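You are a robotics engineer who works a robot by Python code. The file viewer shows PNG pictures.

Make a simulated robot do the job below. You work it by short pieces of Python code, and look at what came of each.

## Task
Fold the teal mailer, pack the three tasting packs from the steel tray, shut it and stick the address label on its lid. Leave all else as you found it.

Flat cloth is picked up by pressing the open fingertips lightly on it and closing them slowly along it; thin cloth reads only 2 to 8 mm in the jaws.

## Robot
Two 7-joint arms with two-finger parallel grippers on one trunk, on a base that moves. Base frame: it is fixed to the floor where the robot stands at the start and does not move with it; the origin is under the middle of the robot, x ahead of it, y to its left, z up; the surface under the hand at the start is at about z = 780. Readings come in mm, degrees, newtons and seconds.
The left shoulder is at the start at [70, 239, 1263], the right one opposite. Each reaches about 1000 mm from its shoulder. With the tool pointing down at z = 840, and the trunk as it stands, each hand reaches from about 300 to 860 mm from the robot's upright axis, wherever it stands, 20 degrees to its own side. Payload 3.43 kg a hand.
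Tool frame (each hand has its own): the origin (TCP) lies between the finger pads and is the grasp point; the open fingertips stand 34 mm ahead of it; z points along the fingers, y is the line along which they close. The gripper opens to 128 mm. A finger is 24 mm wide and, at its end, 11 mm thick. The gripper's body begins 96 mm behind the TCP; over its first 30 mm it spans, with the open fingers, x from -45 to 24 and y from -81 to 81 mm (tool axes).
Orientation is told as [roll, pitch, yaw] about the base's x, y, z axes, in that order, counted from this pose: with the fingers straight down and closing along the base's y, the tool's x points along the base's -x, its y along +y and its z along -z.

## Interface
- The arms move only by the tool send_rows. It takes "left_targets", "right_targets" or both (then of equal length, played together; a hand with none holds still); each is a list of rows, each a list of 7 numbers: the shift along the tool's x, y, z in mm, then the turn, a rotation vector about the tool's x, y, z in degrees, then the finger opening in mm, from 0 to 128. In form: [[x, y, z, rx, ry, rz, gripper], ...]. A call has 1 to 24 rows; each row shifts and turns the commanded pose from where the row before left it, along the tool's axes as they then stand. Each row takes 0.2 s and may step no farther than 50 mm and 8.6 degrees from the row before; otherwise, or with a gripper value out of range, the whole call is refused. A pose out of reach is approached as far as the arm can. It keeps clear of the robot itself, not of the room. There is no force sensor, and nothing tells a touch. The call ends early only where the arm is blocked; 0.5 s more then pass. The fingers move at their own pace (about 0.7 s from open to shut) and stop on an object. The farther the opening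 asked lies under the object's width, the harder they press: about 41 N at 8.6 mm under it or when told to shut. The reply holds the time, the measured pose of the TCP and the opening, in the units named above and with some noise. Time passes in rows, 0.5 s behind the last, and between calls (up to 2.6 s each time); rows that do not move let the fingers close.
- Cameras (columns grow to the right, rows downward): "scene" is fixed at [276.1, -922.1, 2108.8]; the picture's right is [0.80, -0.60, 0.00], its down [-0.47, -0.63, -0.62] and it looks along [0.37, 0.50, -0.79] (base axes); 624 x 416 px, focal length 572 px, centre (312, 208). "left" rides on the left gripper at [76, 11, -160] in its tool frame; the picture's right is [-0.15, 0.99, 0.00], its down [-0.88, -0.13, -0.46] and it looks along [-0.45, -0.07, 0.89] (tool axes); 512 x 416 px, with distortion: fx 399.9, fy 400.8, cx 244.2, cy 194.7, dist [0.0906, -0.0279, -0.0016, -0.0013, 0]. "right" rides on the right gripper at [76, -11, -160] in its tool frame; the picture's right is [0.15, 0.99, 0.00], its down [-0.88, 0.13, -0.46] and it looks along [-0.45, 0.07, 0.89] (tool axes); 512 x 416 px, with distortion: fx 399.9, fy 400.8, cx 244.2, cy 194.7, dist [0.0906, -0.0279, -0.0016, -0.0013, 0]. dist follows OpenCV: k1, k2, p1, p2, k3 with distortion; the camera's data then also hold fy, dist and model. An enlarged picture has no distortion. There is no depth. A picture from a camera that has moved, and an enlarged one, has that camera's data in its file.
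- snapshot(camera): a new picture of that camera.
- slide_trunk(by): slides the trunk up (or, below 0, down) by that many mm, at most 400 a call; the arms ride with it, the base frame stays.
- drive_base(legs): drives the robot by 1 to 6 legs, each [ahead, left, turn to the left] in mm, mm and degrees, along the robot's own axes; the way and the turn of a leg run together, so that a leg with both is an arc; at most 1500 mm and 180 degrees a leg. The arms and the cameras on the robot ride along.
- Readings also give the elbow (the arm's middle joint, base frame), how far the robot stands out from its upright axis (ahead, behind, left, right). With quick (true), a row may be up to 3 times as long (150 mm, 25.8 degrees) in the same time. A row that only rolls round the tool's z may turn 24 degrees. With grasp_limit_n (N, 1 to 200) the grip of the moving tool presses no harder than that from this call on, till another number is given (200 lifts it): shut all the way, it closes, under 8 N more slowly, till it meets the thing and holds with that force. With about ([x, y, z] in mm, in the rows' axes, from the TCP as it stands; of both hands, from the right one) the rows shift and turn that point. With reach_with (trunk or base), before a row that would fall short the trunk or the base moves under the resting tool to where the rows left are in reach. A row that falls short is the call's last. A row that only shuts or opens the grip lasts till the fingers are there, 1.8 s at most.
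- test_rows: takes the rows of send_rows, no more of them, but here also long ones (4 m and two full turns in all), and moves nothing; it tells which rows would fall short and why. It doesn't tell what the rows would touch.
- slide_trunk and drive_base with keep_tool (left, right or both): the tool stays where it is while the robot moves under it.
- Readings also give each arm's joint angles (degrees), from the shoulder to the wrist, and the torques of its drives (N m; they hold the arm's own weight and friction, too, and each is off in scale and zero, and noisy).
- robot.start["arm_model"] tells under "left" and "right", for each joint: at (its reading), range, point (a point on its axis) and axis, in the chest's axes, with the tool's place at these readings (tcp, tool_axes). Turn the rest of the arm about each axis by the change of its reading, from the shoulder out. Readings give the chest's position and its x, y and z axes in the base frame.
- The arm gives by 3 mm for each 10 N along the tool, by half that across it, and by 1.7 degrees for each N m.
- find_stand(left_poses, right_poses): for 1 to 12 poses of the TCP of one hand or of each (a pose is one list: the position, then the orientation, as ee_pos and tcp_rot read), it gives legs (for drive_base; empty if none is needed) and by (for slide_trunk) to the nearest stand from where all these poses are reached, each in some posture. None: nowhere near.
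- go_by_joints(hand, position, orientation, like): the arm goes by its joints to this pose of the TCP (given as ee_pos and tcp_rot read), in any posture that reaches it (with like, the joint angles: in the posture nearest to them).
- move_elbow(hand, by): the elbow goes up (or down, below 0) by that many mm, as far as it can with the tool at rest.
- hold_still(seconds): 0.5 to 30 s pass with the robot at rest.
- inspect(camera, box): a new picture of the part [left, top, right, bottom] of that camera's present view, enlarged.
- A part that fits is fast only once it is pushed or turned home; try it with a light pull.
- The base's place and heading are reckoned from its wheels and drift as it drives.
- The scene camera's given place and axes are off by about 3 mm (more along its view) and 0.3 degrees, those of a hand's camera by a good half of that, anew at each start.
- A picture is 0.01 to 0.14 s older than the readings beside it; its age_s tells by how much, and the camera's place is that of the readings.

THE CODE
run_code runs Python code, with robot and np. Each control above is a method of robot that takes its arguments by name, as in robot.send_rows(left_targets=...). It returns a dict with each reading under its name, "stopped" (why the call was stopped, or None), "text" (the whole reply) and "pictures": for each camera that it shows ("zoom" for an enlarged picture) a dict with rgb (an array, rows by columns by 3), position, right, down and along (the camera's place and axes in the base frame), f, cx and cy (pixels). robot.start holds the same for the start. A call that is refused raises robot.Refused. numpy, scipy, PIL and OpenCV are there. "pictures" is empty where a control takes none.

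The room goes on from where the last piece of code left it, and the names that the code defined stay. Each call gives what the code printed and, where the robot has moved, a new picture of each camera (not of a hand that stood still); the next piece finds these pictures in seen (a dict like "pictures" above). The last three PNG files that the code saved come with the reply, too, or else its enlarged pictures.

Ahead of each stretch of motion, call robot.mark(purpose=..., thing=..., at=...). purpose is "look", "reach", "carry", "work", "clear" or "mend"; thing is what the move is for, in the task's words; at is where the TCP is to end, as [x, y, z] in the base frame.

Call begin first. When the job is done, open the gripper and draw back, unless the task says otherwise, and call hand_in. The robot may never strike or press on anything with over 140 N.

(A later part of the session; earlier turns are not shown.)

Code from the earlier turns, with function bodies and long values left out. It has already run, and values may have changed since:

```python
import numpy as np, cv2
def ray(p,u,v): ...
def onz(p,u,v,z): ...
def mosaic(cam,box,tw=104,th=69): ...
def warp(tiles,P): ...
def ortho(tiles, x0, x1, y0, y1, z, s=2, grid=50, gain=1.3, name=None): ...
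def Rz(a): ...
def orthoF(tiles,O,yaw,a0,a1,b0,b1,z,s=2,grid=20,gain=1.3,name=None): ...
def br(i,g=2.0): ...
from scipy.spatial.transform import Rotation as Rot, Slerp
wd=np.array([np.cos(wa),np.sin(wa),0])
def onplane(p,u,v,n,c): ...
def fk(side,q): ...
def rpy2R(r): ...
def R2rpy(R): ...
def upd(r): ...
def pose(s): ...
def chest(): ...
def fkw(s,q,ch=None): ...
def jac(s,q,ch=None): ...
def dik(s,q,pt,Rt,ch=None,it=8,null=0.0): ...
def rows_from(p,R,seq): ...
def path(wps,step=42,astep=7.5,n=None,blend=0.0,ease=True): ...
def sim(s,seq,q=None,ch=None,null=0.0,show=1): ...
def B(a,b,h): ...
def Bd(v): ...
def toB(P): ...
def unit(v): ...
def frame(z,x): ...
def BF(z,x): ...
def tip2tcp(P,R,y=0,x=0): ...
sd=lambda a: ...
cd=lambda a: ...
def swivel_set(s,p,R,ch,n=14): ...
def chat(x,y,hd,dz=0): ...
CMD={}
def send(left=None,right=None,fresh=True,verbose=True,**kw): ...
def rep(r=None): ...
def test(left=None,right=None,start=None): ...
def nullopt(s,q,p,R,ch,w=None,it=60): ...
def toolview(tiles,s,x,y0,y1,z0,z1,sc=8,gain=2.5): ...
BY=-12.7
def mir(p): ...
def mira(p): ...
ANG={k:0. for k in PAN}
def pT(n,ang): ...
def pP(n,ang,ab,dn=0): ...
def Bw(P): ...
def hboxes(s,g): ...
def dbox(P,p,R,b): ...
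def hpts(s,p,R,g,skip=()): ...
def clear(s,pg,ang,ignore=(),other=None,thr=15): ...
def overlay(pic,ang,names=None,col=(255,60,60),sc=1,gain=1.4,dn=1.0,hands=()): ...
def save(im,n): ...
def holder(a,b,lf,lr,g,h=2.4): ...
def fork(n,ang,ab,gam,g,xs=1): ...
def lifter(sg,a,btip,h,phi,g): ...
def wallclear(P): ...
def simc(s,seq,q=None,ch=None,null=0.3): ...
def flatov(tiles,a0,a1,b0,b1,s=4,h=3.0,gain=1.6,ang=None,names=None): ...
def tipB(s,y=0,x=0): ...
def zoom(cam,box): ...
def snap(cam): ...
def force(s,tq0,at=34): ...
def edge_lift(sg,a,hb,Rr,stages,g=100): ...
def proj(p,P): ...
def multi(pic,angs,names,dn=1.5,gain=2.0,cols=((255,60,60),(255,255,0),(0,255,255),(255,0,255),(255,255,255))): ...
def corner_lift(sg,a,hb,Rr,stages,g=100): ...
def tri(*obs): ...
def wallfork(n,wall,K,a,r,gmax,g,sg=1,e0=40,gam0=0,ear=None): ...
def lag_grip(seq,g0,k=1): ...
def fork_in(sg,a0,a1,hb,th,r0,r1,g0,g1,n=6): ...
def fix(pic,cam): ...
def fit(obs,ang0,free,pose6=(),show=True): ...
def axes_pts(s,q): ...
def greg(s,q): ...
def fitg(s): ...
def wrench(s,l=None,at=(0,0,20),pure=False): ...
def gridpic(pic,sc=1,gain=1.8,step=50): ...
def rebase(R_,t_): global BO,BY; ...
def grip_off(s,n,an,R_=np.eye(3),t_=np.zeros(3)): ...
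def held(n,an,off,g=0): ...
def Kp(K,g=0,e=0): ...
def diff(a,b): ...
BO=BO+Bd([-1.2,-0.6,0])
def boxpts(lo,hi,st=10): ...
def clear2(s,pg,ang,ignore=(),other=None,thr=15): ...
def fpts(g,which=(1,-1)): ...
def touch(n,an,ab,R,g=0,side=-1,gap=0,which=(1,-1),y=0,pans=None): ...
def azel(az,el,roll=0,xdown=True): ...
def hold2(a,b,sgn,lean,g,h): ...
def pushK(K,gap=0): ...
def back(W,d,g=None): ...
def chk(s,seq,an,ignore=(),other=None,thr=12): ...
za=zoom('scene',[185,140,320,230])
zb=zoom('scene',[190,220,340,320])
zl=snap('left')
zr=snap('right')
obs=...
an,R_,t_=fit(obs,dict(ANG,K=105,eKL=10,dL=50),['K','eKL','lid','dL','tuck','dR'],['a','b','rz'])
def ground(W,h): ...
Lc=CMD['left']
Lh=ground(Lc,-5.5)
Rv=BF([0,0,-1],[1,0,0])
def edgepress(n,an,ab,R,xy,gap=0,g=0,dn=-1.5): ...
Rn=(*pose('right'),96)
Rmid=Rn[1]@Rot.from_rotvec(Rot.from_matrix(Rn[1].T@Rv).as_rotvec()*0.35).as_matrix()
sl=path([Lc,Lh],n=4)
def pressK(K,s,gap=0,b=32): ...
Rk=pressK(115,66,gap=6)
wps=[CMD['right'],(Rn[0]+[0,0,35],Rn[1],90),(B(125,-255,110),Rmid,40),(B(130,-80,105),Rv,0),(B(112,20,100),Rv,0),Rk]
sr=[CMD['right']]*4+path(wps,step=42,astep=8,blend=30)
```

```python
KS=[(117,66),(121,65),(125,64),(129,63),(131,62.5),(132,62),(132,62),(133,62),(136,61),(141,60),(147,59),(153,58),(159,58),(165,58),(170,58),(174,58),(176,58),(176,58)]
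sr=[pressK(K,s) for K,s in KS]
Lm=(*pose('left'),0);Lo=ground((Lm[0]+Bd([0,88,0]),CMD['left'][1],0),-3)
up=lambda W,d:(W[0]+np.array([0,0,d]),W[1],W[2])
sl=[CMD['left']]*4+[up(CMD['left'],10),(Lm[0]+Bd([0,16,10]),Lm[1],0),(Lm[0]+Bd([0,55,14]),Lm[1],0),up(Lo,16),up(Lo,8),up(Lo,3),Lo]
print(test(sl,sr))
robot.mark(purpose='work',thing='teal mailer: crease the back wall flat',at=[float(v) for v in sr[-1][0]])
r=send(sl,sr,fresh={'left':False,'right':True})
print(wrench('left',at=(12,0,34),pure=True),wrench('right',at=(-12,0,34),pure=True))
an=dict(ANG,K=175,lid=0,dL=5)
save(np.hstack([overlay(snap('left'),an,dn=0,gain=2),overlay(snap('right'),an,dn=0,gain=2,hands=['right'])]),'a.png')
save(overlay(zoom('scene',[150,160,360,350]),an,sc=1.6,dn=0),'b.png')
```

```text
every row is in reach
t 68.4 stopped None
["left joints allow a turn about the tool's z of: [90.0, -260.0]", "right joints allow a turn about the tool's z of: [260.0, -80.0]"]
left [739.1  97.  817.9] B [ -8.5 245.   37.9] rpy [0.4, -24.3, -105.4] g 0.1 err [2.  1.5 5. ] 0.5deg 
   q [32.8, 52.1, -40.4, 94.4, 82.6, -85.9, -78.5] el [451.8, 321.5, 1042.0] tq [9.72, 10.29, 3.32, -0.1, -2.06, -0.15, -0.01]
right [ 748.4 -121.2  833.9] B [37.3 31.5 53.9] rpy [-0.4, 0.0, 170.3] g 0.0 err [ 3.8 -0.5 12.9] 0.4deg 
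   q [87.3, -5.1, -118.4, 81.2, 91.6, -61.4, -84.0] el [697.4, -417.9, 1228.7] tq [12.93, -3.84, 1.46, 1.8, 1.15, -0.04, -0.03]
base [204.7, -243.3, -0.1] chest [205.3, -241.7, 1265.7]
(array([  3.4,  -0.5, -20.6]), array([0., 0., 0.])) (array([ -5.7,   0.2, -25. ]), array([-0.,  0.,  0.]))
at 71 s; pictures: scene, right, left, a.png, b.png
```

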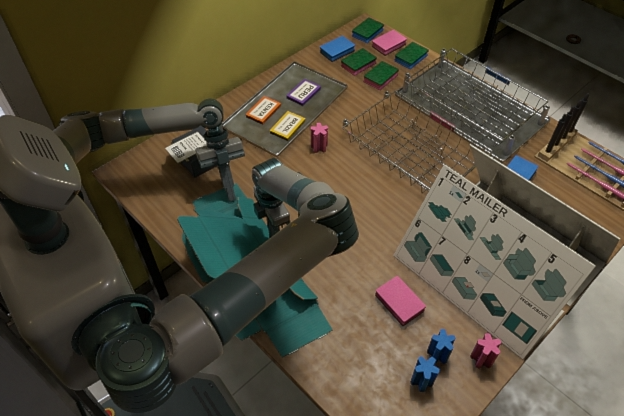

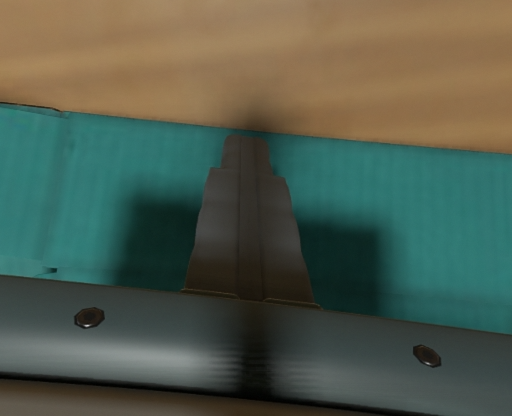

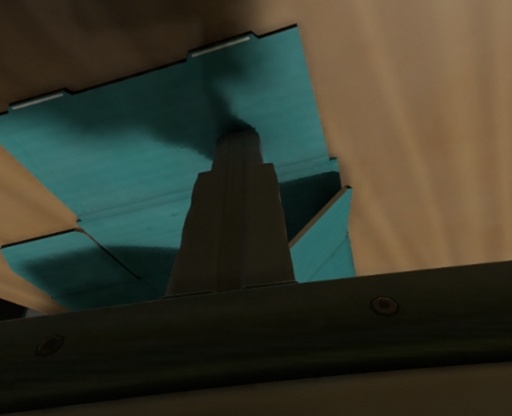

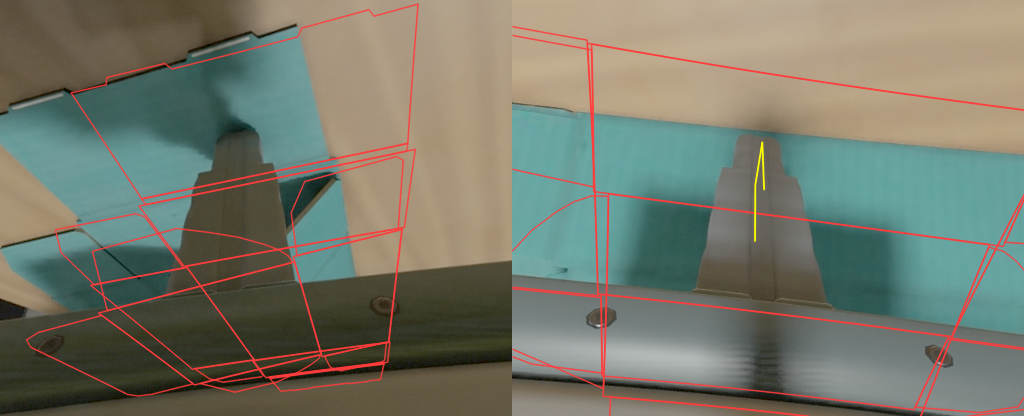

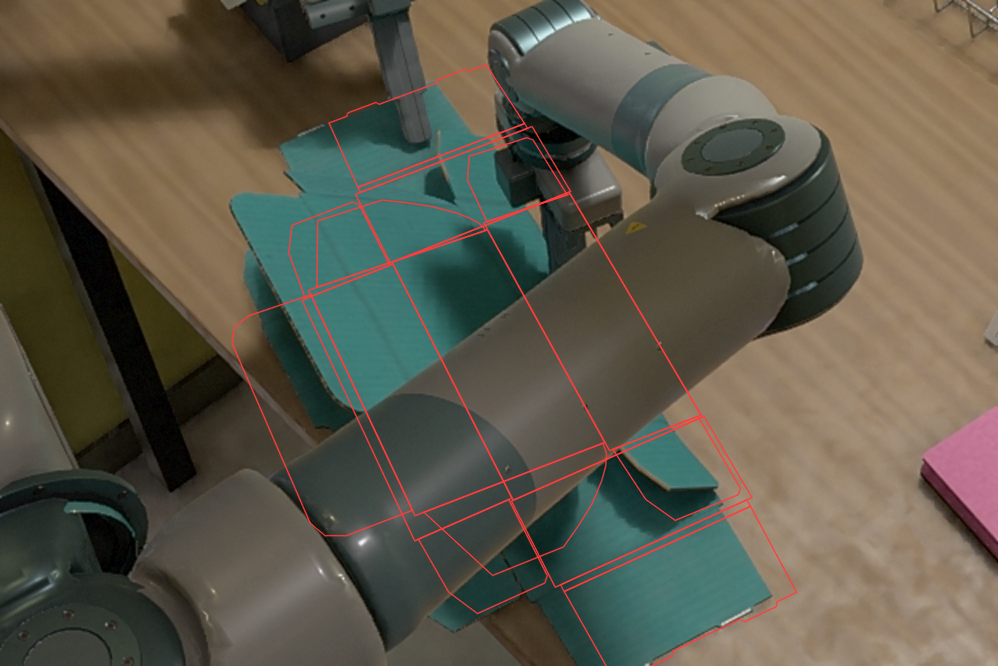

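```python
za=zoom('scene',[170,175,290,255]);zb=zoom('scene',[230,265,350,360]);zl=snap('left');zr=snap('right')
save(np.vstack([np.hstack([gridpic(za),np.pad(gridpic(zb),((0,0),(0,0),(0,0)))]),np.pad(np.hstack([gridpic(zl,gain=2.2),gridpic(zr)]),((0,0),(0,224),(0,0)))]),'a.png')
```

```text
at 72 s; pictures: a.png
```

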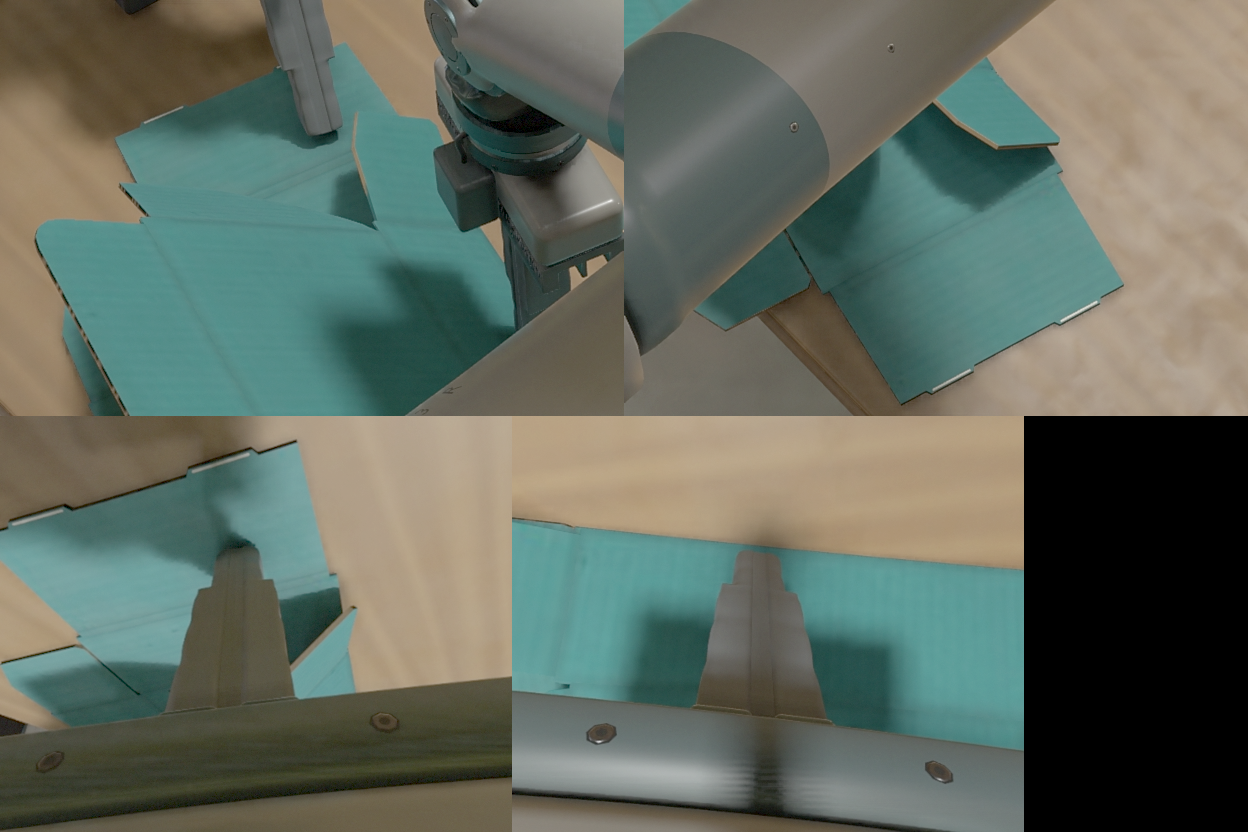

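```python
obs=[(za,116,137,'iL',(-73.3,284.5),1.5),(za,345,43,'iL',(73.3,284.5),1.5),(za,358,112,'eKL',(139,195),-1.5),(za,355,147,'eKL',(151,170),-1.5),(za,122,183,'dL',(279,181),-1.5),(za,141,222,'lid',(311,112.5),-1.5),(za,376,228,'lid',(157.5,116),-1.5),(za,36,237,'tuck',(382,87),0),
(zb,902-624,403,'iR',(-73.3,-284.5),1.5),(zb,1123-624,285,'iR',(73.3,-284.5),1.5),(zb,997-624,146,'eKR',(139,-195),-1.5),(zb,1058-624,141,'eKR',(86,-195),-1.5),(zb,726-624,329,'eFR',(-139,-195),1.5),
(zl,296,443-416,'iL',(73.3,284.5),1.5),(zl,338,575-416,'oL',(80.7,203),1.5),(zl,76,637-416,'oL',(-80.7,203),1.5),(zl,139,693-416,'base',(-80.5,121.5),1.5),(zl,353,608-416,'eKL',(84,193),0),(zl,292,667-416,'eKL',(139,195),0),(zl,2,662-416,'eFL',(-139,195),1.5),
(zr,565-512,686-416,'lid',(157.5,116),-1.5)]
an,R_,t_=fit(obs,dict(ANG,K=140,eKL=10,dL=30),['K','eKL','lid','dL','eKR'],['a','b','rz'])
rebase(R_,t_);ANG.update(an);print(BO,BY,tipB('right',0,-12),tipB('left'))
```

```text
{'K': 144.0, 'eKL': -13.6, 'lid': -1.5, 'dL': 28.2, 'eKR': -12.1, 'a': -31.3, 'b': 0.6, 'rz': 2.9} res [2.  3.6 1.5 0.9 0.5 3.9 1.2 4.2 1.4 0.7 0.6 1.3 1.  1.  0.7 0.8 1.6 0.4
 6.6 1.6 2. ]
[ 675.57163709 -140.13634852  780.        ] -6.757464019640905 [58.12226196 28.22734048 19.90082856] [ 33.31620007 229.09622425   6.91304374]
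at 72 s; pictures: none, as the robot has not moved
```

```python
pm,Rm=pose('right');Rv=BF([0,0,-1],[1,0,0])
tb=tipB('right')
def vt(a,b,h,R=None,g=0):
    R=Rv if R is None else R
    return tip2tcp(B(a,b,h),R),R,g
sr=[CMD['right'],(pm+Bd([24,0,6]),Rm,0),(pm+Bd([52,-3,34]),Rm,0)]
sr+=path([sr[-1],vt(150,-20,78),vt(158,-220,80),vt(150,-305,80)],step=44,blend=25,ease=False)
sl=[up(CMD['left'],-2)]
print(test(sl,sr))
robot.mark(purpose='clear',thing='teal mailer: let the back wall up',at=[float(v) for v in sr[-1][0]])
r=send(sl,sr,fresh=False)
ANG.update(K=55,eKL=10,eKR=0,lid=0)
save(overlay(zoom('scene',[170,130,410,340]),ANG,sc=1.8,dn=0),'b.png')
```

```text
every row is in reach
t 74.4 stopped None
["left joints allow a turn about the tool's z of: [90.0, -260.0]", "right joints allow a turn about the tool's z of: [280.0, -60.0]"]
left [739.2  96.9 817.9] B [ 35.3 242.9  37.9] rpy [0.2, -24.2, -105.4] g 0.1 err [2.2 1.3 7. ] 0.3deg 
   q [33.1, 52.4, -40.3, 94.9, 82.9, -86.3, -78.1] el [450.2, 321.1, 1041.2] tq [8.46, 11.08, 3.67, -0.03, -2.69, 0.33, -0.04]
right [ 790.4 -460.9  894.6] B [ 151.8 -305.   114.6] rpy [-0.4, -0.3, 173.4] g 0.0 err [ 1.8 -0.   0.6] 0.5deg 
   q [98.3, 36.2, -123.2, 103.1, 90.8, -60.7, -108.8] el [636.2, -711.2, 1292.9] tq [26.57, -2.26, 8.31, -1.35, 0.0, -0.21, -0.03]
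base [204.6, -243.3, -0.1] chest [208.3, -241.3, 1260.5]
at 74 s; pictures: scene, right, b.png
```

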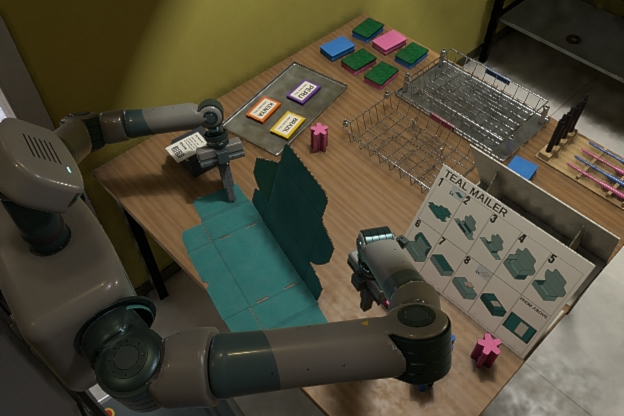

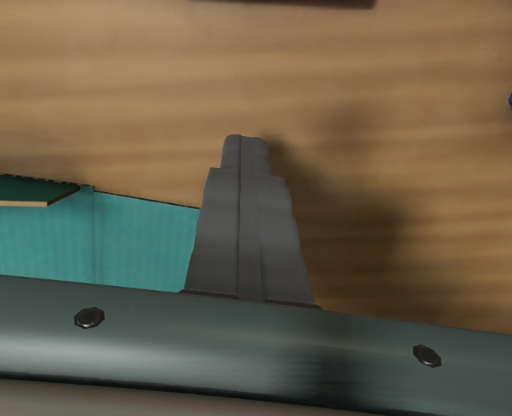

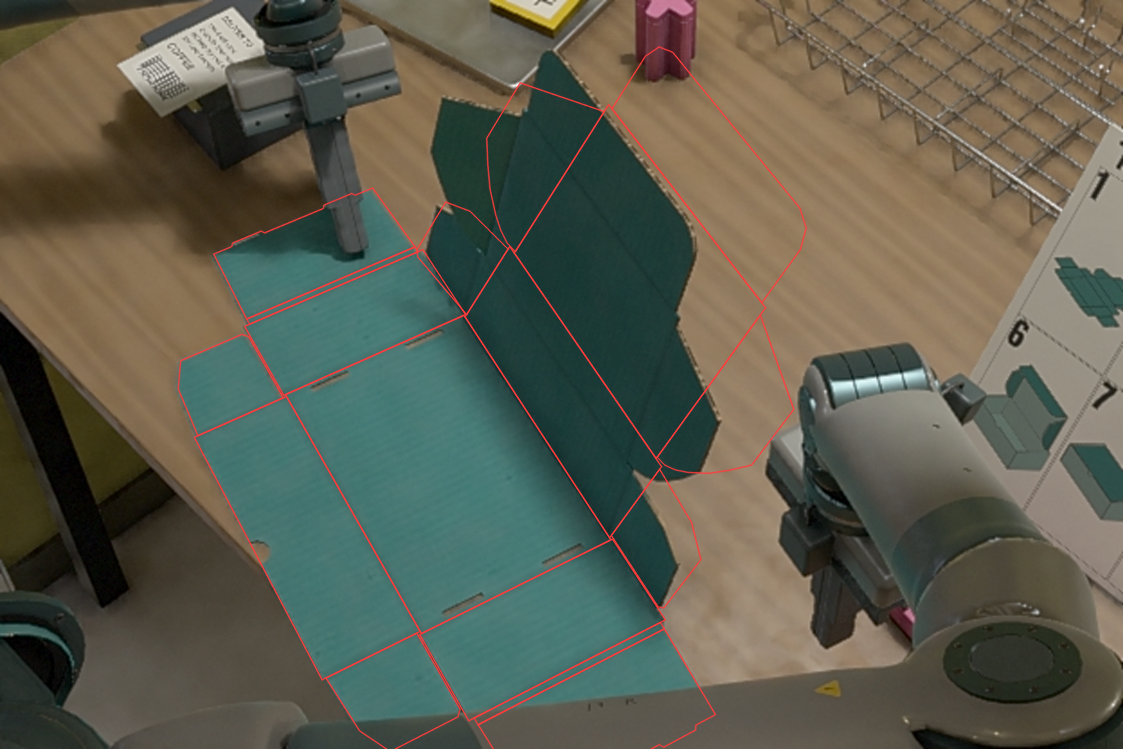

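```python
za=zoom('scene',[170,130,410,340]);k=1.8
obs=[(za,215/k,254/k,'iL',(-73.3,284.5),1.5),(za,372/k,189/k,'iL',(73.3,284.5),1.5),(za,443/k,98/k,'dL',(279,181),1.5),(za,431/k,150/k,'dL',(223,181),1.5),(za,527/k,112/k,'lid',(311,112.5),1.5),(za,677/k,318/k,'lid',(311,-112.5),1.5),(za,719/k,423/k,'dR',(279,-181),1.5),(za,634/k,467/k,'lid',(157.5,-114),1.5),(za,677/k,567/k,'eKR',(139,-195),1.5),(za,660/k,605/k,'eKR',(84,-193),1.5),
(za,437/k,207/k,'eKL',(139,195),1.5),(za,426/k,250/k,'eKL',(86,195),1.5),(za,481/k,251/k,'K',(157.3,120.5),1.5),
(za,310/k,387/k,'base',(-58,116.3),1.5),(za,443/k,334/k,'base',(58,116.3),1.5),(za,443/k,614/k,'base',(-58,-116.8),1.5),(za,581/k,547/k,'base',(58,-116.8),1.5),(za,323/k,679/k,'F',(-157.5,-120.5),1.5),(za,196/k,436/k,'F',(-157.5,120.5),1.5)]
an,R_,t_=fit(obs,dict(ANG,K=75),['K','eKL','lid','dL','eKR','dR'],['a','b','rz'])
rebase(R_,t_);ANG.update(an)
save(overlay(za,ANG,sc=1.8,dn=1.5),'b.png');save(np.hstack([overlay(snap('left'),ANG,gain=2),overlay(snap('right'),ANG,gain=2)]),'a.png')
```

```text
{'K': 73.4, 'eKL': -0.7, 'lid': 1.1, 'dL': 26.8, 'eKR': -0.2, 'dR': 0.4, 'a': -0.2, 'b': -1.8, 'rz': 0.0} res [1.5 1.4 0.7 1.9 2.8 2.2 0.5 3.6 2.  3.4 2.2 0.6 1.3 2.8 2.8 1.  1.3 1.
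 1.9]
at 74 s; pictures: b.png, a.png
```

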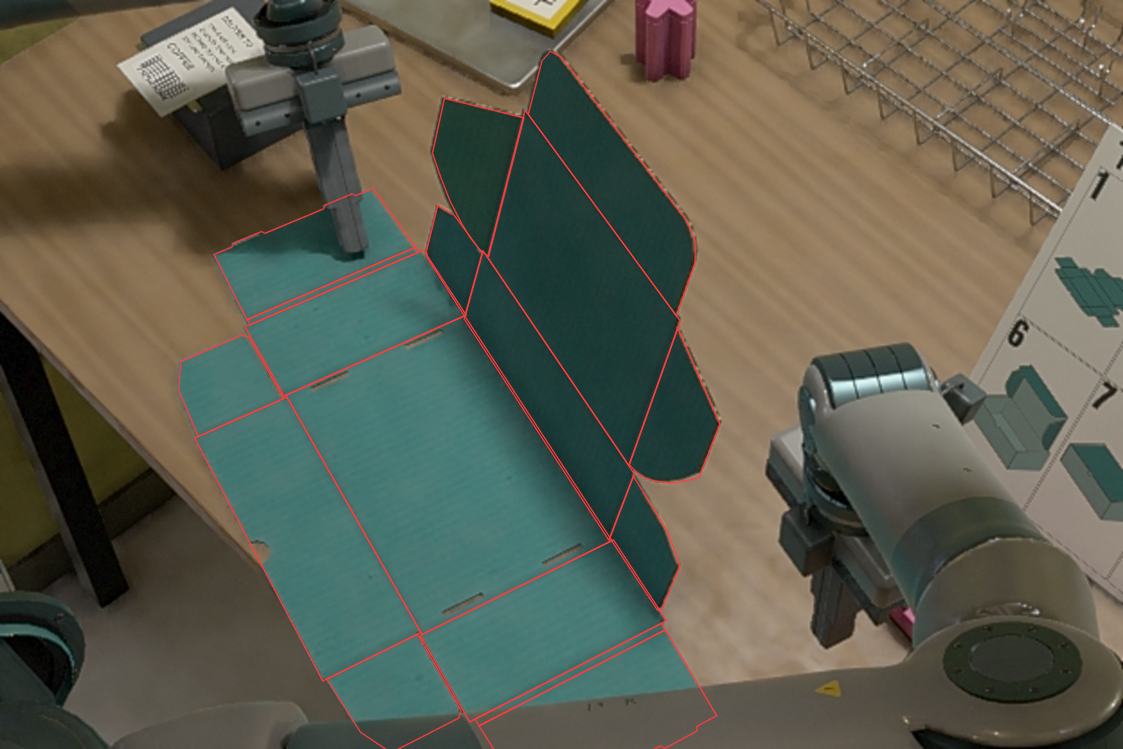

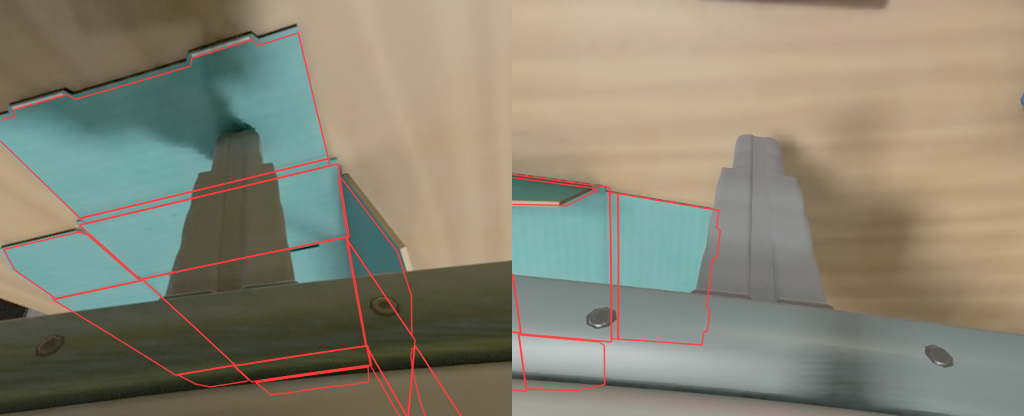

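```python
BO=BO+Bd([0,2.4,0]);SCC=np.array([6.8,1.0,0]);ANG.update(lid=0,eKL=0,eKR=0,dR=0)
for b in(-195,-120,-105,-60):
    P=B(0,b,0);d=Bd([1,0,0]);t=(489-P@wd)/(d@wd);print('table edge at b',b,'a',round(t,1))
Hl=ground((tip2tcp(B(8,-22,0),azel(90,60)),azel(90,60),0),-5.5)
def Rfront(phi,lr):   # closing along a, camera to the right; lean to the robot phi, to the right lr
    R=azel(-90,90-lr);return Rot.from_rotvec(Bd([0,1,0])*np.radians(-phi)).as_matrix()@R
def frontW(th,phi,lr,s,ov,b=-104,g=45,r=None):
    R=Rfront(phi,lr);sy=-np.sign((Rz(BY).T@R)[0,1])   # the finger nearer the robot
    if r is None:
        c=np.array([-79.3-(78.2-ov)*cd(th)-1.5*sd(th),b,1.5+(78.2-ov)*sd(th)-1.5*cd(th)]);P=Bw(c)+R[:,2]*s
    else: P=Bw(pP('F',{'F':th},(-79.3-r,b),-1.5))
    x=0 if r is None else 12*min(1,lr/10)*np.clip((th-80)/30,0,1)
    return P-R@[x,sy*g/2,34],R,g
FS=[frontW(0,30,0,13,-5),frontW(0,30,0,13,0),frontW(1,30,0,13,2.5),frontW(6,30,0,13,3),frontW(13,30,0,13,3),frontW(22,30,0,13,3),frontW(32,30,0,14,2),frontW(43,30,0,15,1),frontW(55,30,2,15,0)]
FS+=[frontW(th,phi,lr,0,0,r=63) for th,phi,lr in[(67,28,4),(79,25,6),(91,22,8),(103,19,10),(114,16,12),(124,14,12),(133,12,12),(140,12,12),(145,12,12),(147,12,12)]]
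ths=[0,0,1,6,13,22,32,43,55,67,79,91,103,114,124,133,140,145,147]
chk('right',FS,[dict(ANG,F=t) for t in ths],other=Hl,thr=8)
print(clear2('left',Hl,dict(ANG,F=147),thr=25))
Rn=(*pose('right'),0);F0=FS[0];Fpre=back(frontW(0,30,0,13,-12),45)
Rmid=Rfront(8,8)
sr=path([Rn,(B(20,-300,120),Rn[1]@Rot.from_rotvec(Rot.from_matrix(Rn[1].T@Fpre[1]).as_rotvec()*0.4).as_matrix(),25),(B(-140,-190,110),Rfront(18,0),45),Fpre,F0],step=42,astep=8,blend=30)
Lm=(*pose('left'),0)
sl=path([CMD['left'],up(Lm,14),(Hl[0]+Bd([-18,60,24]),Hl[1],0),up(Hl,18)],step=30,blend=12)+path([up(Hl,18),Hl],n=3)
print(len(sl),len(sr));chk('left',sl,ANG,other=sr,thr=10);chk('right',sr,ANG,thr=10)
print(test(sl,sr));print(test(None,[Fpre]+FS))
```

```text
table edge at b -195 a -120.2
table edge at b -120 a -138.9
table edge at b -105 a -142.6
table edge at b -60 a -153.8
  right 0 [-137. -104.   -0.] {'F': ('f+', 5.1), 'table': -16.8}
  right 1 [-132. -104.   -0.] {'F': ('f+', 0.7), 'eFR': ('f+', 5.6), 'table': -16.8}
  right 2 [-129. -104.    1.] {'F': ('f+', -1.4), 'eFR': ('f+', 4.7), 'table': -15.4}
  right 3 [-128. -104.    8.] {'F': ('f+', -1.5), 'eFR': ('f+', 4.6), 'table': -8.9}
  right 4 [-127. -104.   17.] {'F': ('f+', -1.2), 'eFR': ('f+', 4.6), 'table': 0.2}
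  right 5 [-124. -104.   28.] {'F': ('f+', -0.7), 'eFR': ('f+', 4.7)}
  right 6 [-118. -104.   40.] {'F': ('f+', 0.4), 'eFR': ('f+', 4.8)}
  right 7 [-110. -104.   51.] {'F': ('f+', 1.1), 'eFR': ('f+', 4.9)}
  right 8 [ -98. -103.   63.] {'F': ('f+', 1.5), 'eFR': ('f+', 4.9)}
  right 9 [ -85. -104.   69.] {'F': ('f+', 1.8), 'eFR': ('f+', 4.4)}
  right 10 [ -72. -104.   73.] {'F': ('f+', 2.1), 'eFR': ('f+', 4.7)}
  right 11 [ -59. -101.   73.] {'F': ('f+', 2.5), 'eFR': ('f+', 8.0)}
  right 12 [-46. -95.  72.] {'F': ('f+', 3.0)}
  right 13 [-34. -92.  68.] {'F': ('f+', 3.2)}
  right 14 [-24. -92.  62.] {'F': ('f+', 3.2)}
  right 15 [-16. -92.  56.] {'F': ('f+', 3.1)}
  right 16 [-11. -92.  50.] {'F': ('f+', 2.9)}
  right 17 [ -7. -92.  46.] {'F': ('f+', 2.7)}
  right 18 [ -6. -92.  44.] {'F': ('f+', 2.7)}
{'base': ('f-', -3.3), 'F': ('f-r', 4.7), 'lid': ('body', 18.0), 'table': -5.5}
14 17
  left 0 [ 33. 227.  15.] {'iL': ('f-', 8.5), 'table': 9.9}
  left 3 [ 16. 151.  22.] {'dL': ('body', -5.4)}
  left 4 [ 10. 124.  23.] {'dL': ('body', -4.1)}
  left 5 [ 3. 97. 23.] {'dL': ('body', 2.0)}
  left 11 [  8. -22.  13.] {'base': ('f+', 6.4), 'table': 7.2}
  left 12 [  8. -22.   4.] {'base': ('f+', -1.2), 'table': -1.5}
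  left 13 [  8. -22.   0.] {'base': ('f-', -3.3), 'table': -5.5}
  right 15 [-147. -104.   14.] {'F': ('f+', 9.4), 'table': -2.5}
  right 16 [-137. -104.   -0.] {'F': ('f+', 5.1), 'eFR': ('f+', 8.9), 'table': -16.8}
right hand would fall short: row 9, 10, 11, 12, 13, 14, 15 (row 9: joint 4 at its end (1 is at the shoulder); short by 19.0 mm and 5.0 degrees; another posture of the arm reaches the last pose; with reach_with the robot looks for a place from which the rows are in reach)
right hand would fall short: row 1 (row 1: the arm would meet the robot's body; short by 24.0 mm and 6.0 degrees; another posture of the arm reaches the last pose; with reach_with the robot looks for a place from which the rows are in reach)
at 74 s; pictures: scene
```

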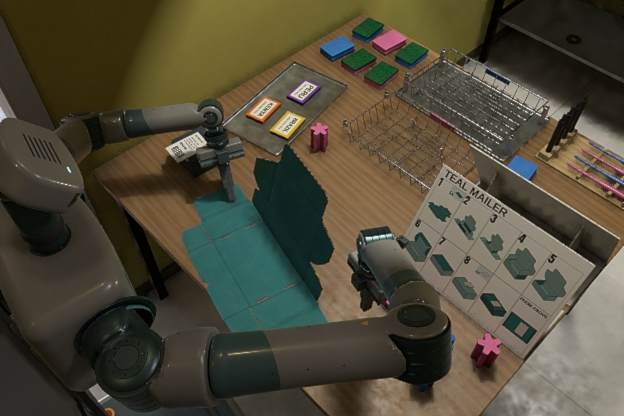

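```python
Lcmd=CMD['left'];Lm0=pose('left')[0]
robot.mark(purpose='reach',thing='teal mailer: front wall (stand back for room)',at=[float(v) for v in F0[0]])
r=upd(robot.drive_base(legs=[[-110,0,0]],keep_tool='left'));CMD.pop('right');rep(r)
print(wrench('left',at=(12,0,34),pure=True))
save(np.hstack([overlay(snap('left'),ANG,gain=2,sc=1.5,dn=1.5),overlay(snap('right'),ANG,gain=2,sc=1.5,dn=1.5)]),'a.png')
```

```text
t 77.1 stopped None
left [737.8  96.7 818.9] B [ 34.2 241.9  38.9] rpy [0.5, -24.4, -105.5] g 0.1 err [0.8 1.  8. ] 0.6deg 
   q [46.4, 40.5, -43.2, 70.1, 79.7, -90.9, -89.0] el [427.1, 256.3, 1043.7] tq [14.28, 6.37, 2.81, 0.32, -2.15, 0.98, -0.07]
right [ 680.3 -462.6  896.6] B [  42.7 -320.3  116.6] rpy [-0.2, -0.3, 173.2] g 0.0  
   q [98.3, 36.1, -123.2, 103.0, 90.9, -60.9, -108.9] el [520.9, -714.8, 1295.9] tq [25.45, -2.97, 8.89, -1.34, 0.01, -0.09, -0.04]
base [89.8, -245.2, -0.4] chest [96.5, -242.7, 1259.9]
(array([  6.3,  -0.6, -21.5]), array([0., 0., 0.]))
at 77 s; pictures: scene, right, a.png
```

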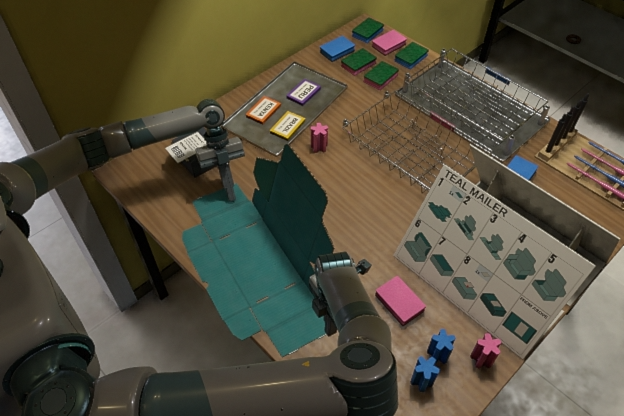

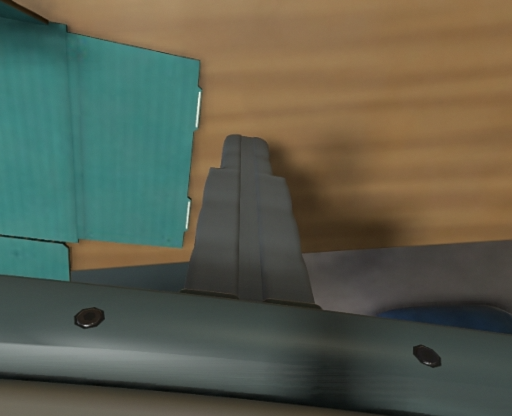

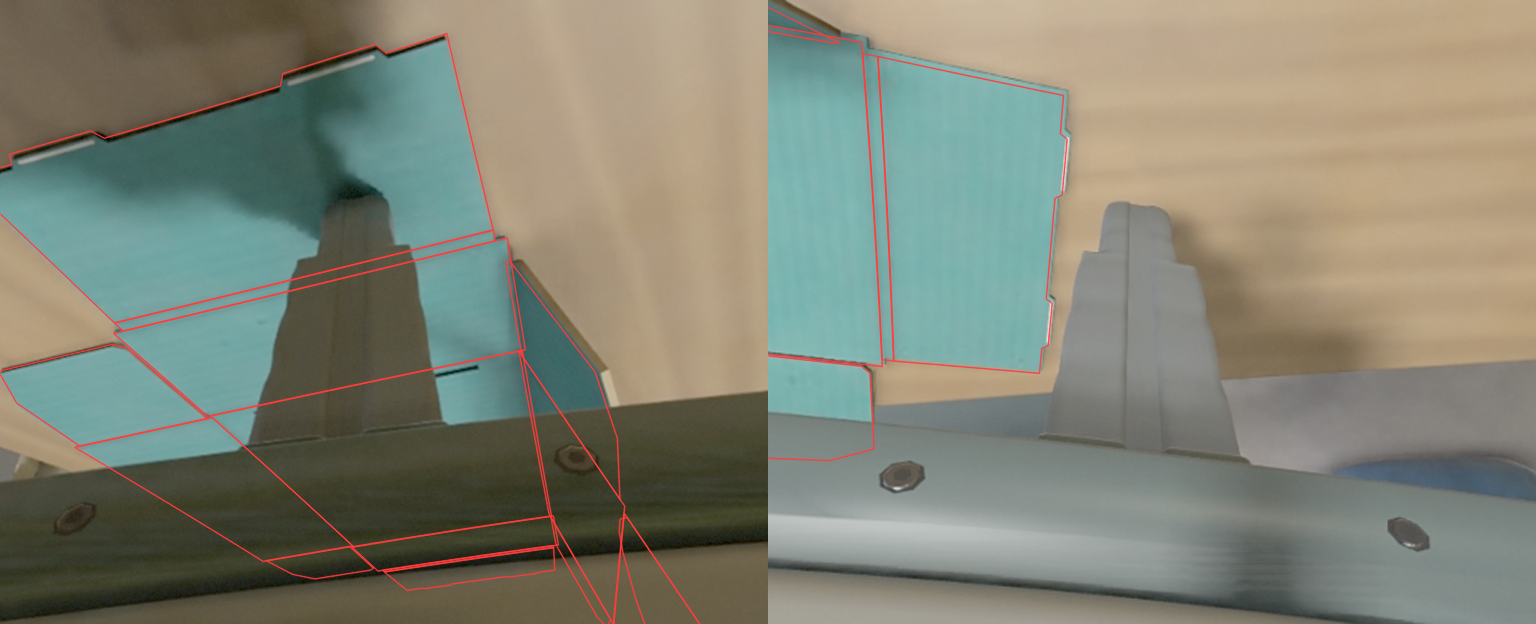

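```python
Rs=snap('right')
for uv in[(75,271),(180,262),(310,252),(500,240)]:
    P=onz(Rs,*uv,780);print(toB(P).round(1),round(P@wd,1))
Rn=(*pose('right'),0);F0=FS[0];Fpre=back(frontW(0,30,0,13,-12),40)
sr=path([Rn,(B(-70,-270,115),Rn[1]@Rot.from_rotvec(Rot.from_matrix(Rn[1].T@Fpre[1]).as_rotvec()*0.5).as_matrix(),25),(B(-165,-160,95),Rfront(22,0),45),Fpre,F0],step=42,astep=8,blend=25)
Lm=(*pose('left'),0)
sl=path([CMD['left'],up(Lm,14),(Lm[0]+Bd([-55,-50,18]),Lm[1],0),(Hl[0]+Bd([-28,50,22]),Hl[1],0),up(Hl,18)],step=34,blend=12)+path([up(Hl,18),Hl],n=3)
print(len(sl),len(sr));chk('left',sl,ANG,other=sr,thr=10);chk('right',sr,ANG,thr=10)
print(test(sl,sr));print(test(None,[sr[4],sr[8],Fpre]+FS))
```

```text
[-110.8 -198.7    0. ] 497.3
[ -89.3 -284.9    0. ] 497.4
[ -63.2 -391.     0. ] 497.2
[ -28.5 -536.     0. ] 495.9
13 16
  left 10 [  8. -22.  13.] {'base': ('f+', 6.4), 'table': 7.2}
  left 11 [  8. -22.   4.] {'base': ('f+', -1.2), 'table': -1.5}
  left 12 [  8. -22.   0.] {'base': ('f-', -3.3), 'table': -5.5}
  right 14 [-147. -104.   14.] {'F': ('f+', 9.5), 'table': -2.7}
  right 15 [-137. -104.   -0.] {'F': ('f+', 5.1), 'eFR': ('f+', 8.9), 'table': -16.8}
every row is in reach
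every row is in reach
at 77 s; pictures: scene
```

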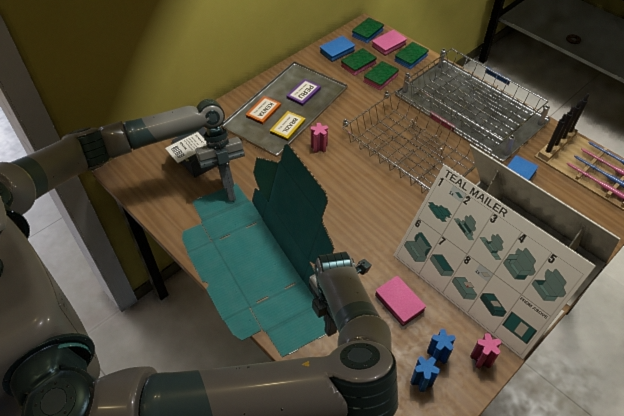

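```python
robot.mark(purpose='reach',thing='teal mailer: front wall',at=[float(v) for v in F0[0]])
r=send(sl,sr,fresh={'left':False,'right':True})
print(wrench('left',at=(12,0,34),pure=True))
save(np.hstack([overlay(snap('left'),ANG,gain=2,sc=1.5,dn=1.5),overlay(snap('right'),ANG,gain=2,sc=1.5,dn=1.5,hands=['right'])]),'a.png')
```

```text
t 80.9 stopped None
["left joints allow a turn about the tool's z of: [120.0, -250.0]", "right joints allow a turn about the tool's z of: [220.0, -250.0]"]
left [ 684.1 -144.4  819.2] B [ 9.1 -3.9 39.2] rpy [0.2, -30.8, -96.7] g 0.1 err [1.1 1.1 9.3] 0.8deg 
   q [39.5, 28.7, -46.1, 92.5, 71.5, -83.2, -53.8] el [431.0, 182.5, 978.4] tq [19.92, 4.72, 6.64, 4.46, -0.19, -0.51, -0.02]
right [ 511.4 -222.8  807.1] B [-153.2 -102.    27.1] rpy [-29.9, 0.0, 83.3] g 45.4 err [ 0.3  2.  -2.3] 0.1deg 
   q [70.4, 4.2, -118.2, 122.6, 35.1, -98.7, 44.0] el [561.4, -487.3, 1105.2] tq [21.58, -3.05, 7.78, 3.44, -0.53, -0.47, -0.04]
base [90.1, -245.2, -0.4] chest [99.5, -240.5, 1261.3]
(array([ 0.3, -0.5, -3.6]), array([ 0.,  0., -0.]))
at 81 s; pictures: scene, right, left, a.png
```

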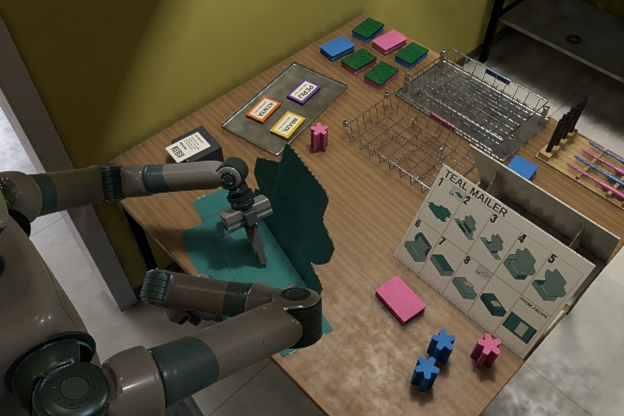

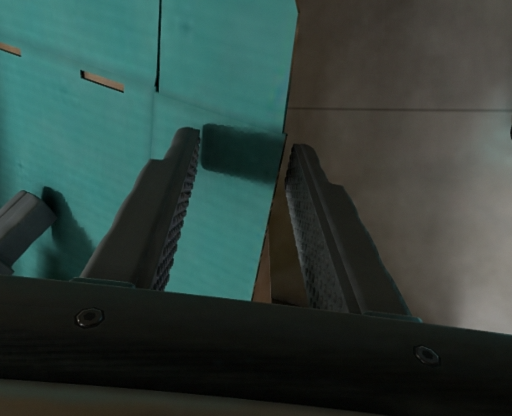

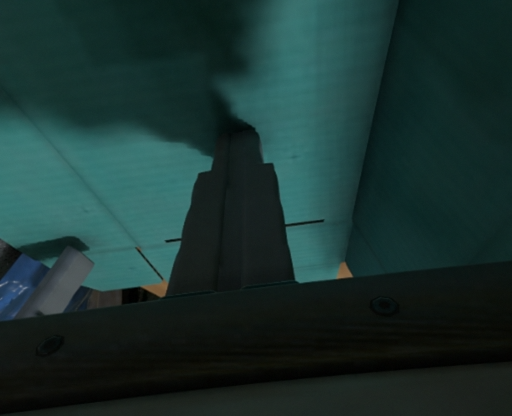

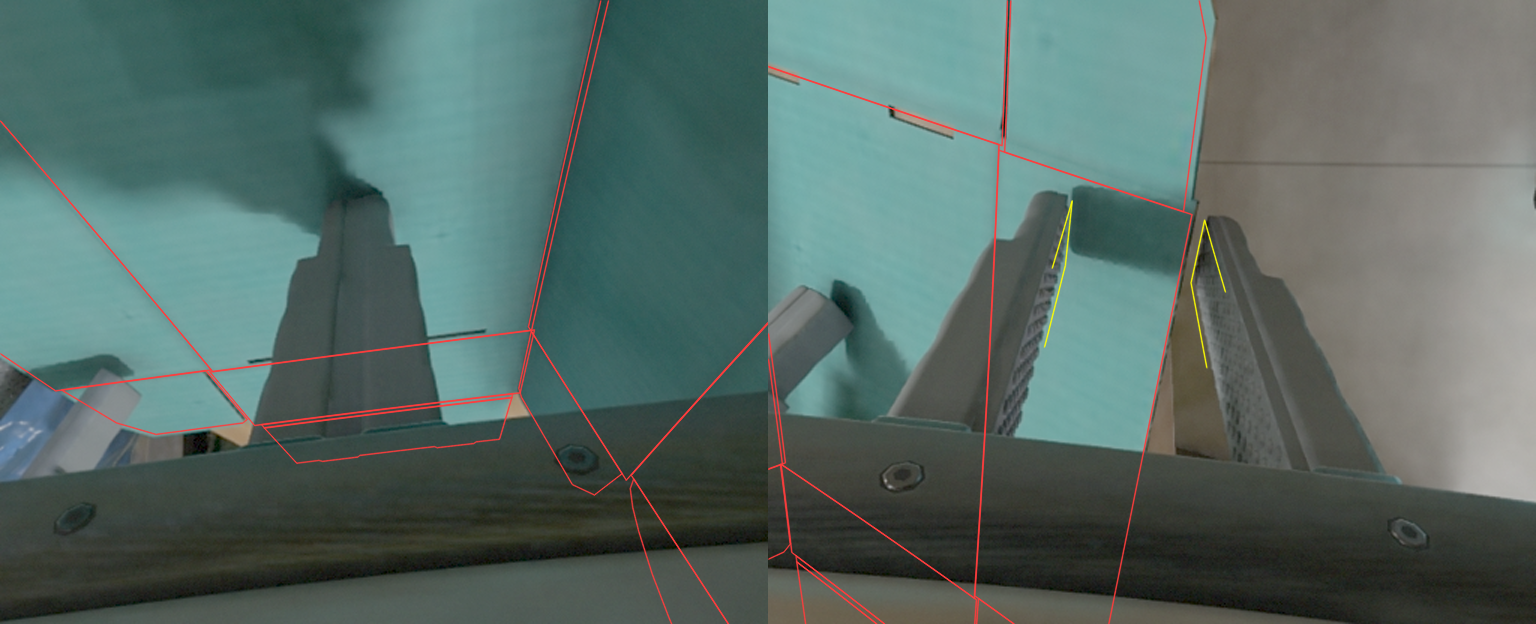

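```python
CMD['left']=(CMD['left'][0]+Bd([0.8,1.0,8.0]),CMD['left'][1],0)
sl=path([CMD['left'],Hl],n=2)
sr=[FS[0]]*2+FS[1:]+[FS[-1]]
robot.mark(purpose='work',thing='teal mailer: fold the front wall up and crease it',at=[float(v) for v in sr[-1][0]])
r=send(sl,sr,fresh={'left':False,'right':True})
print(wrench('left',at=(12,0,34),pure=True),wrench('right',at=(12,22,34),pure=True))
an=dict(ANG,F=145)
save(np.hstack([overlay(snap('left'),an,gain=2,sc=1.5,dn=0),overlay(snap('right'),an,gain=2,sc=1.5,dn=0,hands=['right'])]),'a.png')
save(overlay(zoom('scene',[170,150,380,350]),an,sc=1.6,dn=0),'b.png')
```

```text
t 85.5 stopped None
["left joints allow a turn about the tool's z of: [120.0, -250.0]", "right joints allow a turn about the tool's z of: [220.0, -210.0]"]
left [ 686.4 -143.8  817.9] B [11.3 -3.  37.9] rpy [1.0, -30.9, -97.1] g 0.1 err [3.3 2.  8. ] 1.3deg 
   q [39.5, 28.7, -45.9, 92.6, 71.4, -82.9, -53.8] el [429.1, 182.1, 974.6] tq [11.97, 4.84, 1.49, 1.84, -0.56, -2.03, 0.11]
right [ 650.3 -235.8  862.5] B [-13.7 -98.6  82.5] rpy [-11.9, -11.8, 85.8] g 45.7 err [-1.   0.7  5.8] 0.4deg 
   q [79.8, 20.6, -104.4, 108.4, 60.7, -66.1, 10.6] el [562.6, -602.0, 1179.2] tq [23.22, 0.96, 6.37, -0.83, -0.97, -0.54, -0.04]
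base [90.0, -245.1, -0.4] chest [97.7, -241.2, 1257.6]
(array([ -3.2,  -1.9, -15.6]), array([0., 0., 0.])) (array([ 4.1, -0.1, -9.6]), array([ 0., -0.,  0.]))
at 86 s; pictures: scene, right, a.png, b.png
```

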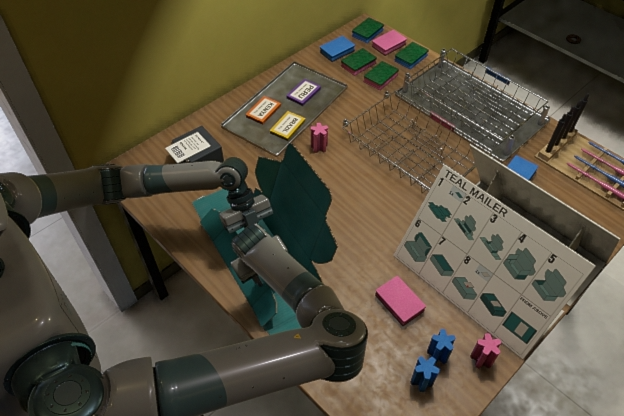

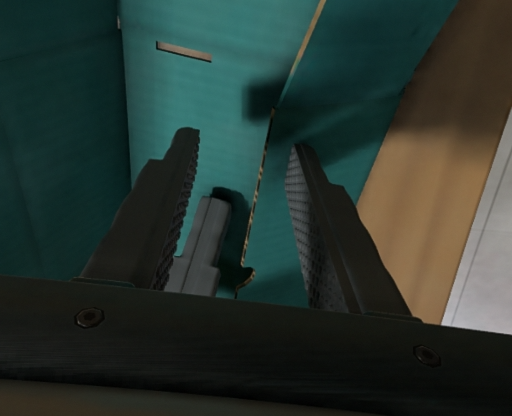

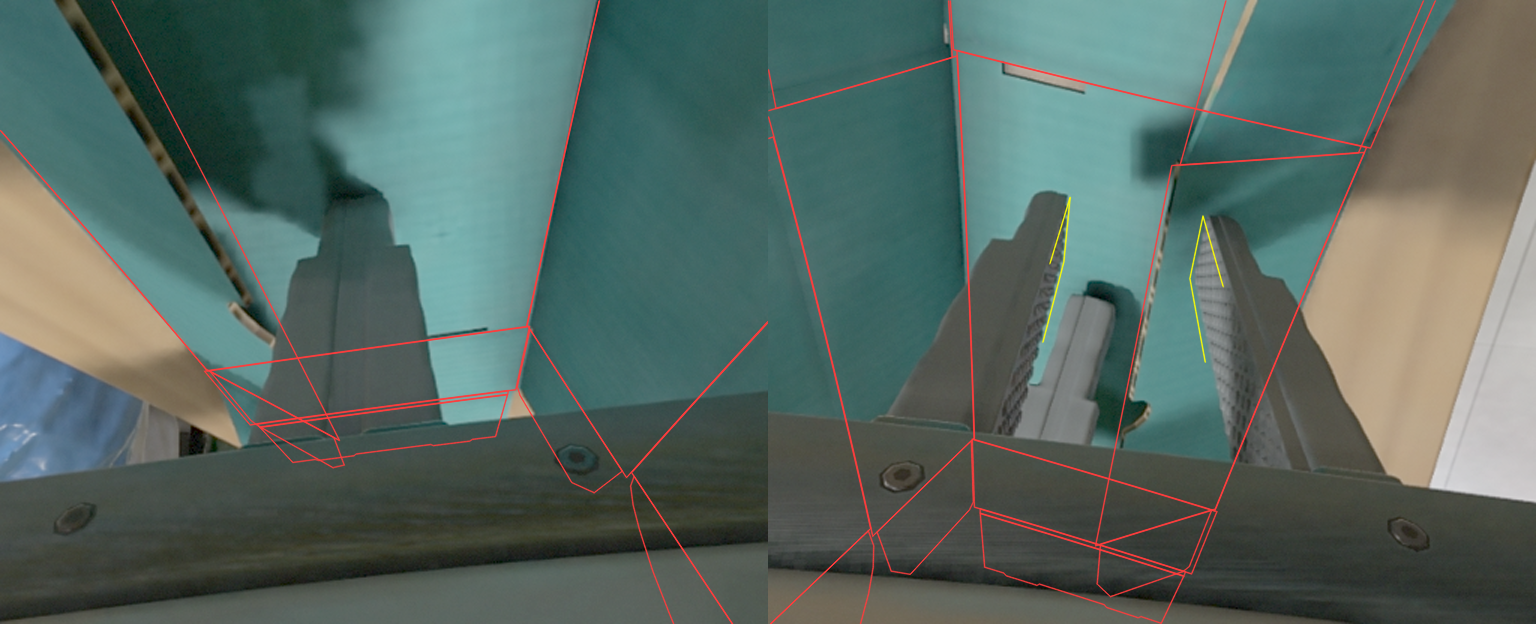

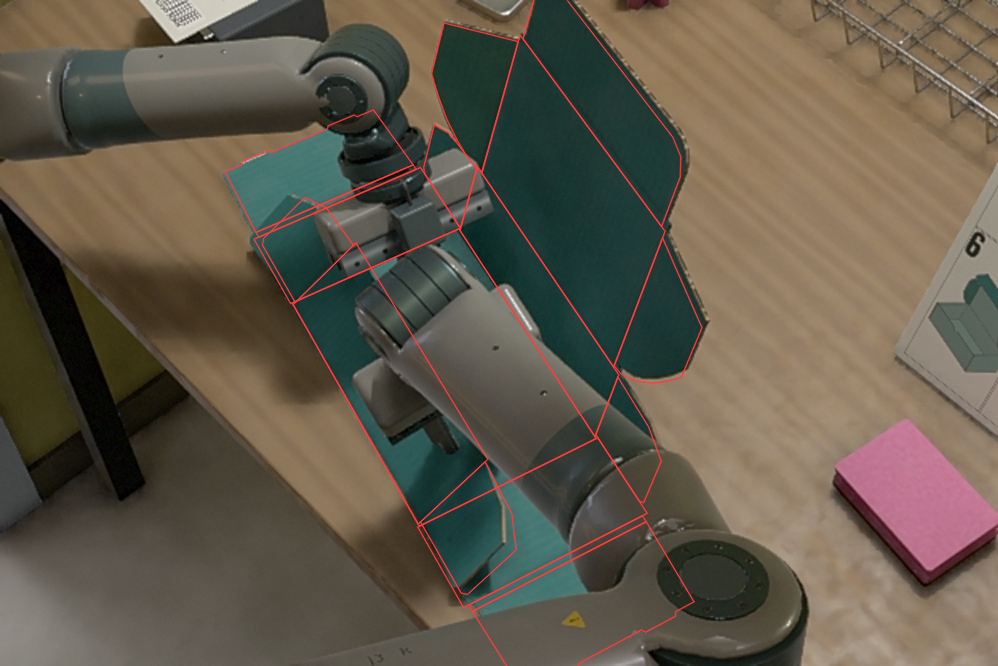

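```python
Rs=snap('right');Ls=snap('left');k=1.5
obs=[(Rs,(1178-768)/k,165/k,'F',(-157.5,-120.5),0),(Rs,(1131-768)/k,399/k,'F',(-157.5,-11),0),(Ls,238/k,300/k,'F',(-157.5,11),0),(Rs,157,46,'base',(58,-116.8),1.5),(Rs,212,58,'base',(25.5,-116.8),1.5),(Ls,486/k,329/k,'base',(58,-116.8),1.5)]
an,R_,t_=fit(obs,dict(ANG,F=140),['F'],['a','b'])
save(gridpic(zoom('right',[220,60,340,300]),1.5,2.2),'a.png')
```

```text
{'F': 139.9, 'a': 0.9, 'b': -2.7} res [0.9 0.5 3.8 1.2 1.7 1.5]
at 86 s; pictures: a.png
```

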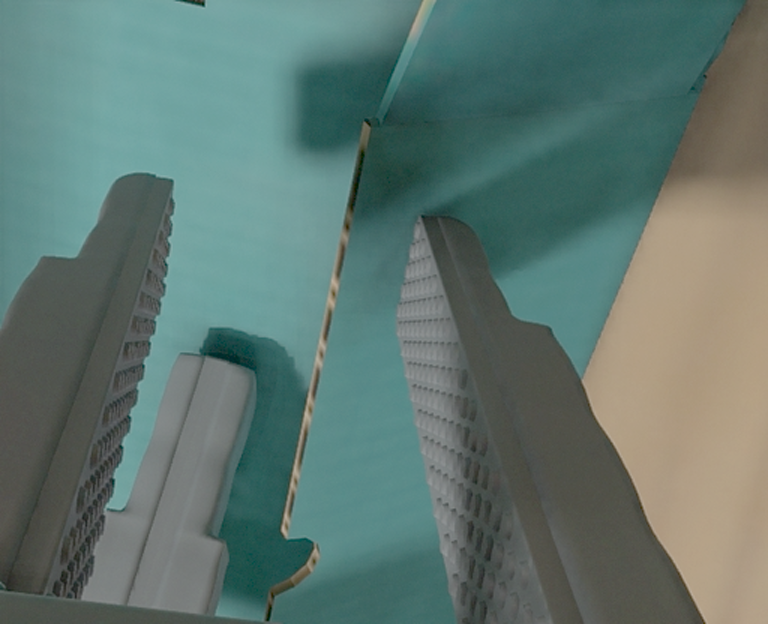

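```python
BO=BO+Bd([0.5,-1.2,0])
sr=[frontW(th,12,12,0,0,r=63) for th in[152,157,161,162,162,155,145,133,121,109,98,88,79,72]]
sl=[up(CMD['left'],-2)]
robot.mark(purpose='work',thing='teal mailer: crease the front wall',at=[float(v) for v in sr[-1][0]])
r=send(sl,sr,fresh=False)
print(wrench('left',at=(12,0,34),pure=True),wrench('right',at=(12,22,34),pure=True))
A=[dict(ANG,F=f) for f in(75,85,95)]
save(np.hstack([multi(snap('left'),A,['F','eFR'],dn=0),multi(snap('right'),A,['F','eFR'],dn=0)]),'a.png')
save(multi(zoom('scene',[170,190,350,350]),A,['F','eFR','eFL'],dn=0,gain=1.5),'b.png')
```

```text
t 89.8 stopped None
["left joints allow a turn about the tool's z of: [120.0, -250.0]", "right joints allow a turn about the tool's z of: [190.0, -230.0]"]
left [ 686.4 -143.7  817.9] B [10.8 -1.7 37.9] rpy [1.0, -31.0, -97.1] g 0.1 err [ 3.3  2.1 10. ] 1.3deg 
   q [39.4, 28.7, -45.9, 92.5, 71.5, -82.8, -54.1] el [431.8, 179.6, 973.5] tq [10.32, 5.19, 0.45, 0.7, -1.27, -1.85, 0.12]
right [ 577.6 -239.7  878.4] B [ -86.  -109.8   98.4] rpy [-12.4, -11.7, 85.8] g 45.1 err [-0.9  1.3  0.2] 0.1deg 
   q [79.3, 21.5, -104.7, 121.7, 55.4, -72.9, 22.2] el [562.9, -611.6, 1176.4] tq [23.53, -1.79, 8.76, 1.55, -0.44, 0.03, 0.0]
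base [90.1, -245.2, -0.4] chest [98.5, -241.1, 1258.5]
(array([ -1.1,  -2.6, -20.3]), array([0., 0., 0.])) (array([ 0.6,  0.7, -1.9]), array([-0., -0.,  0.]))
at 90 s; pictures: scene, right, a.png, b.png
```

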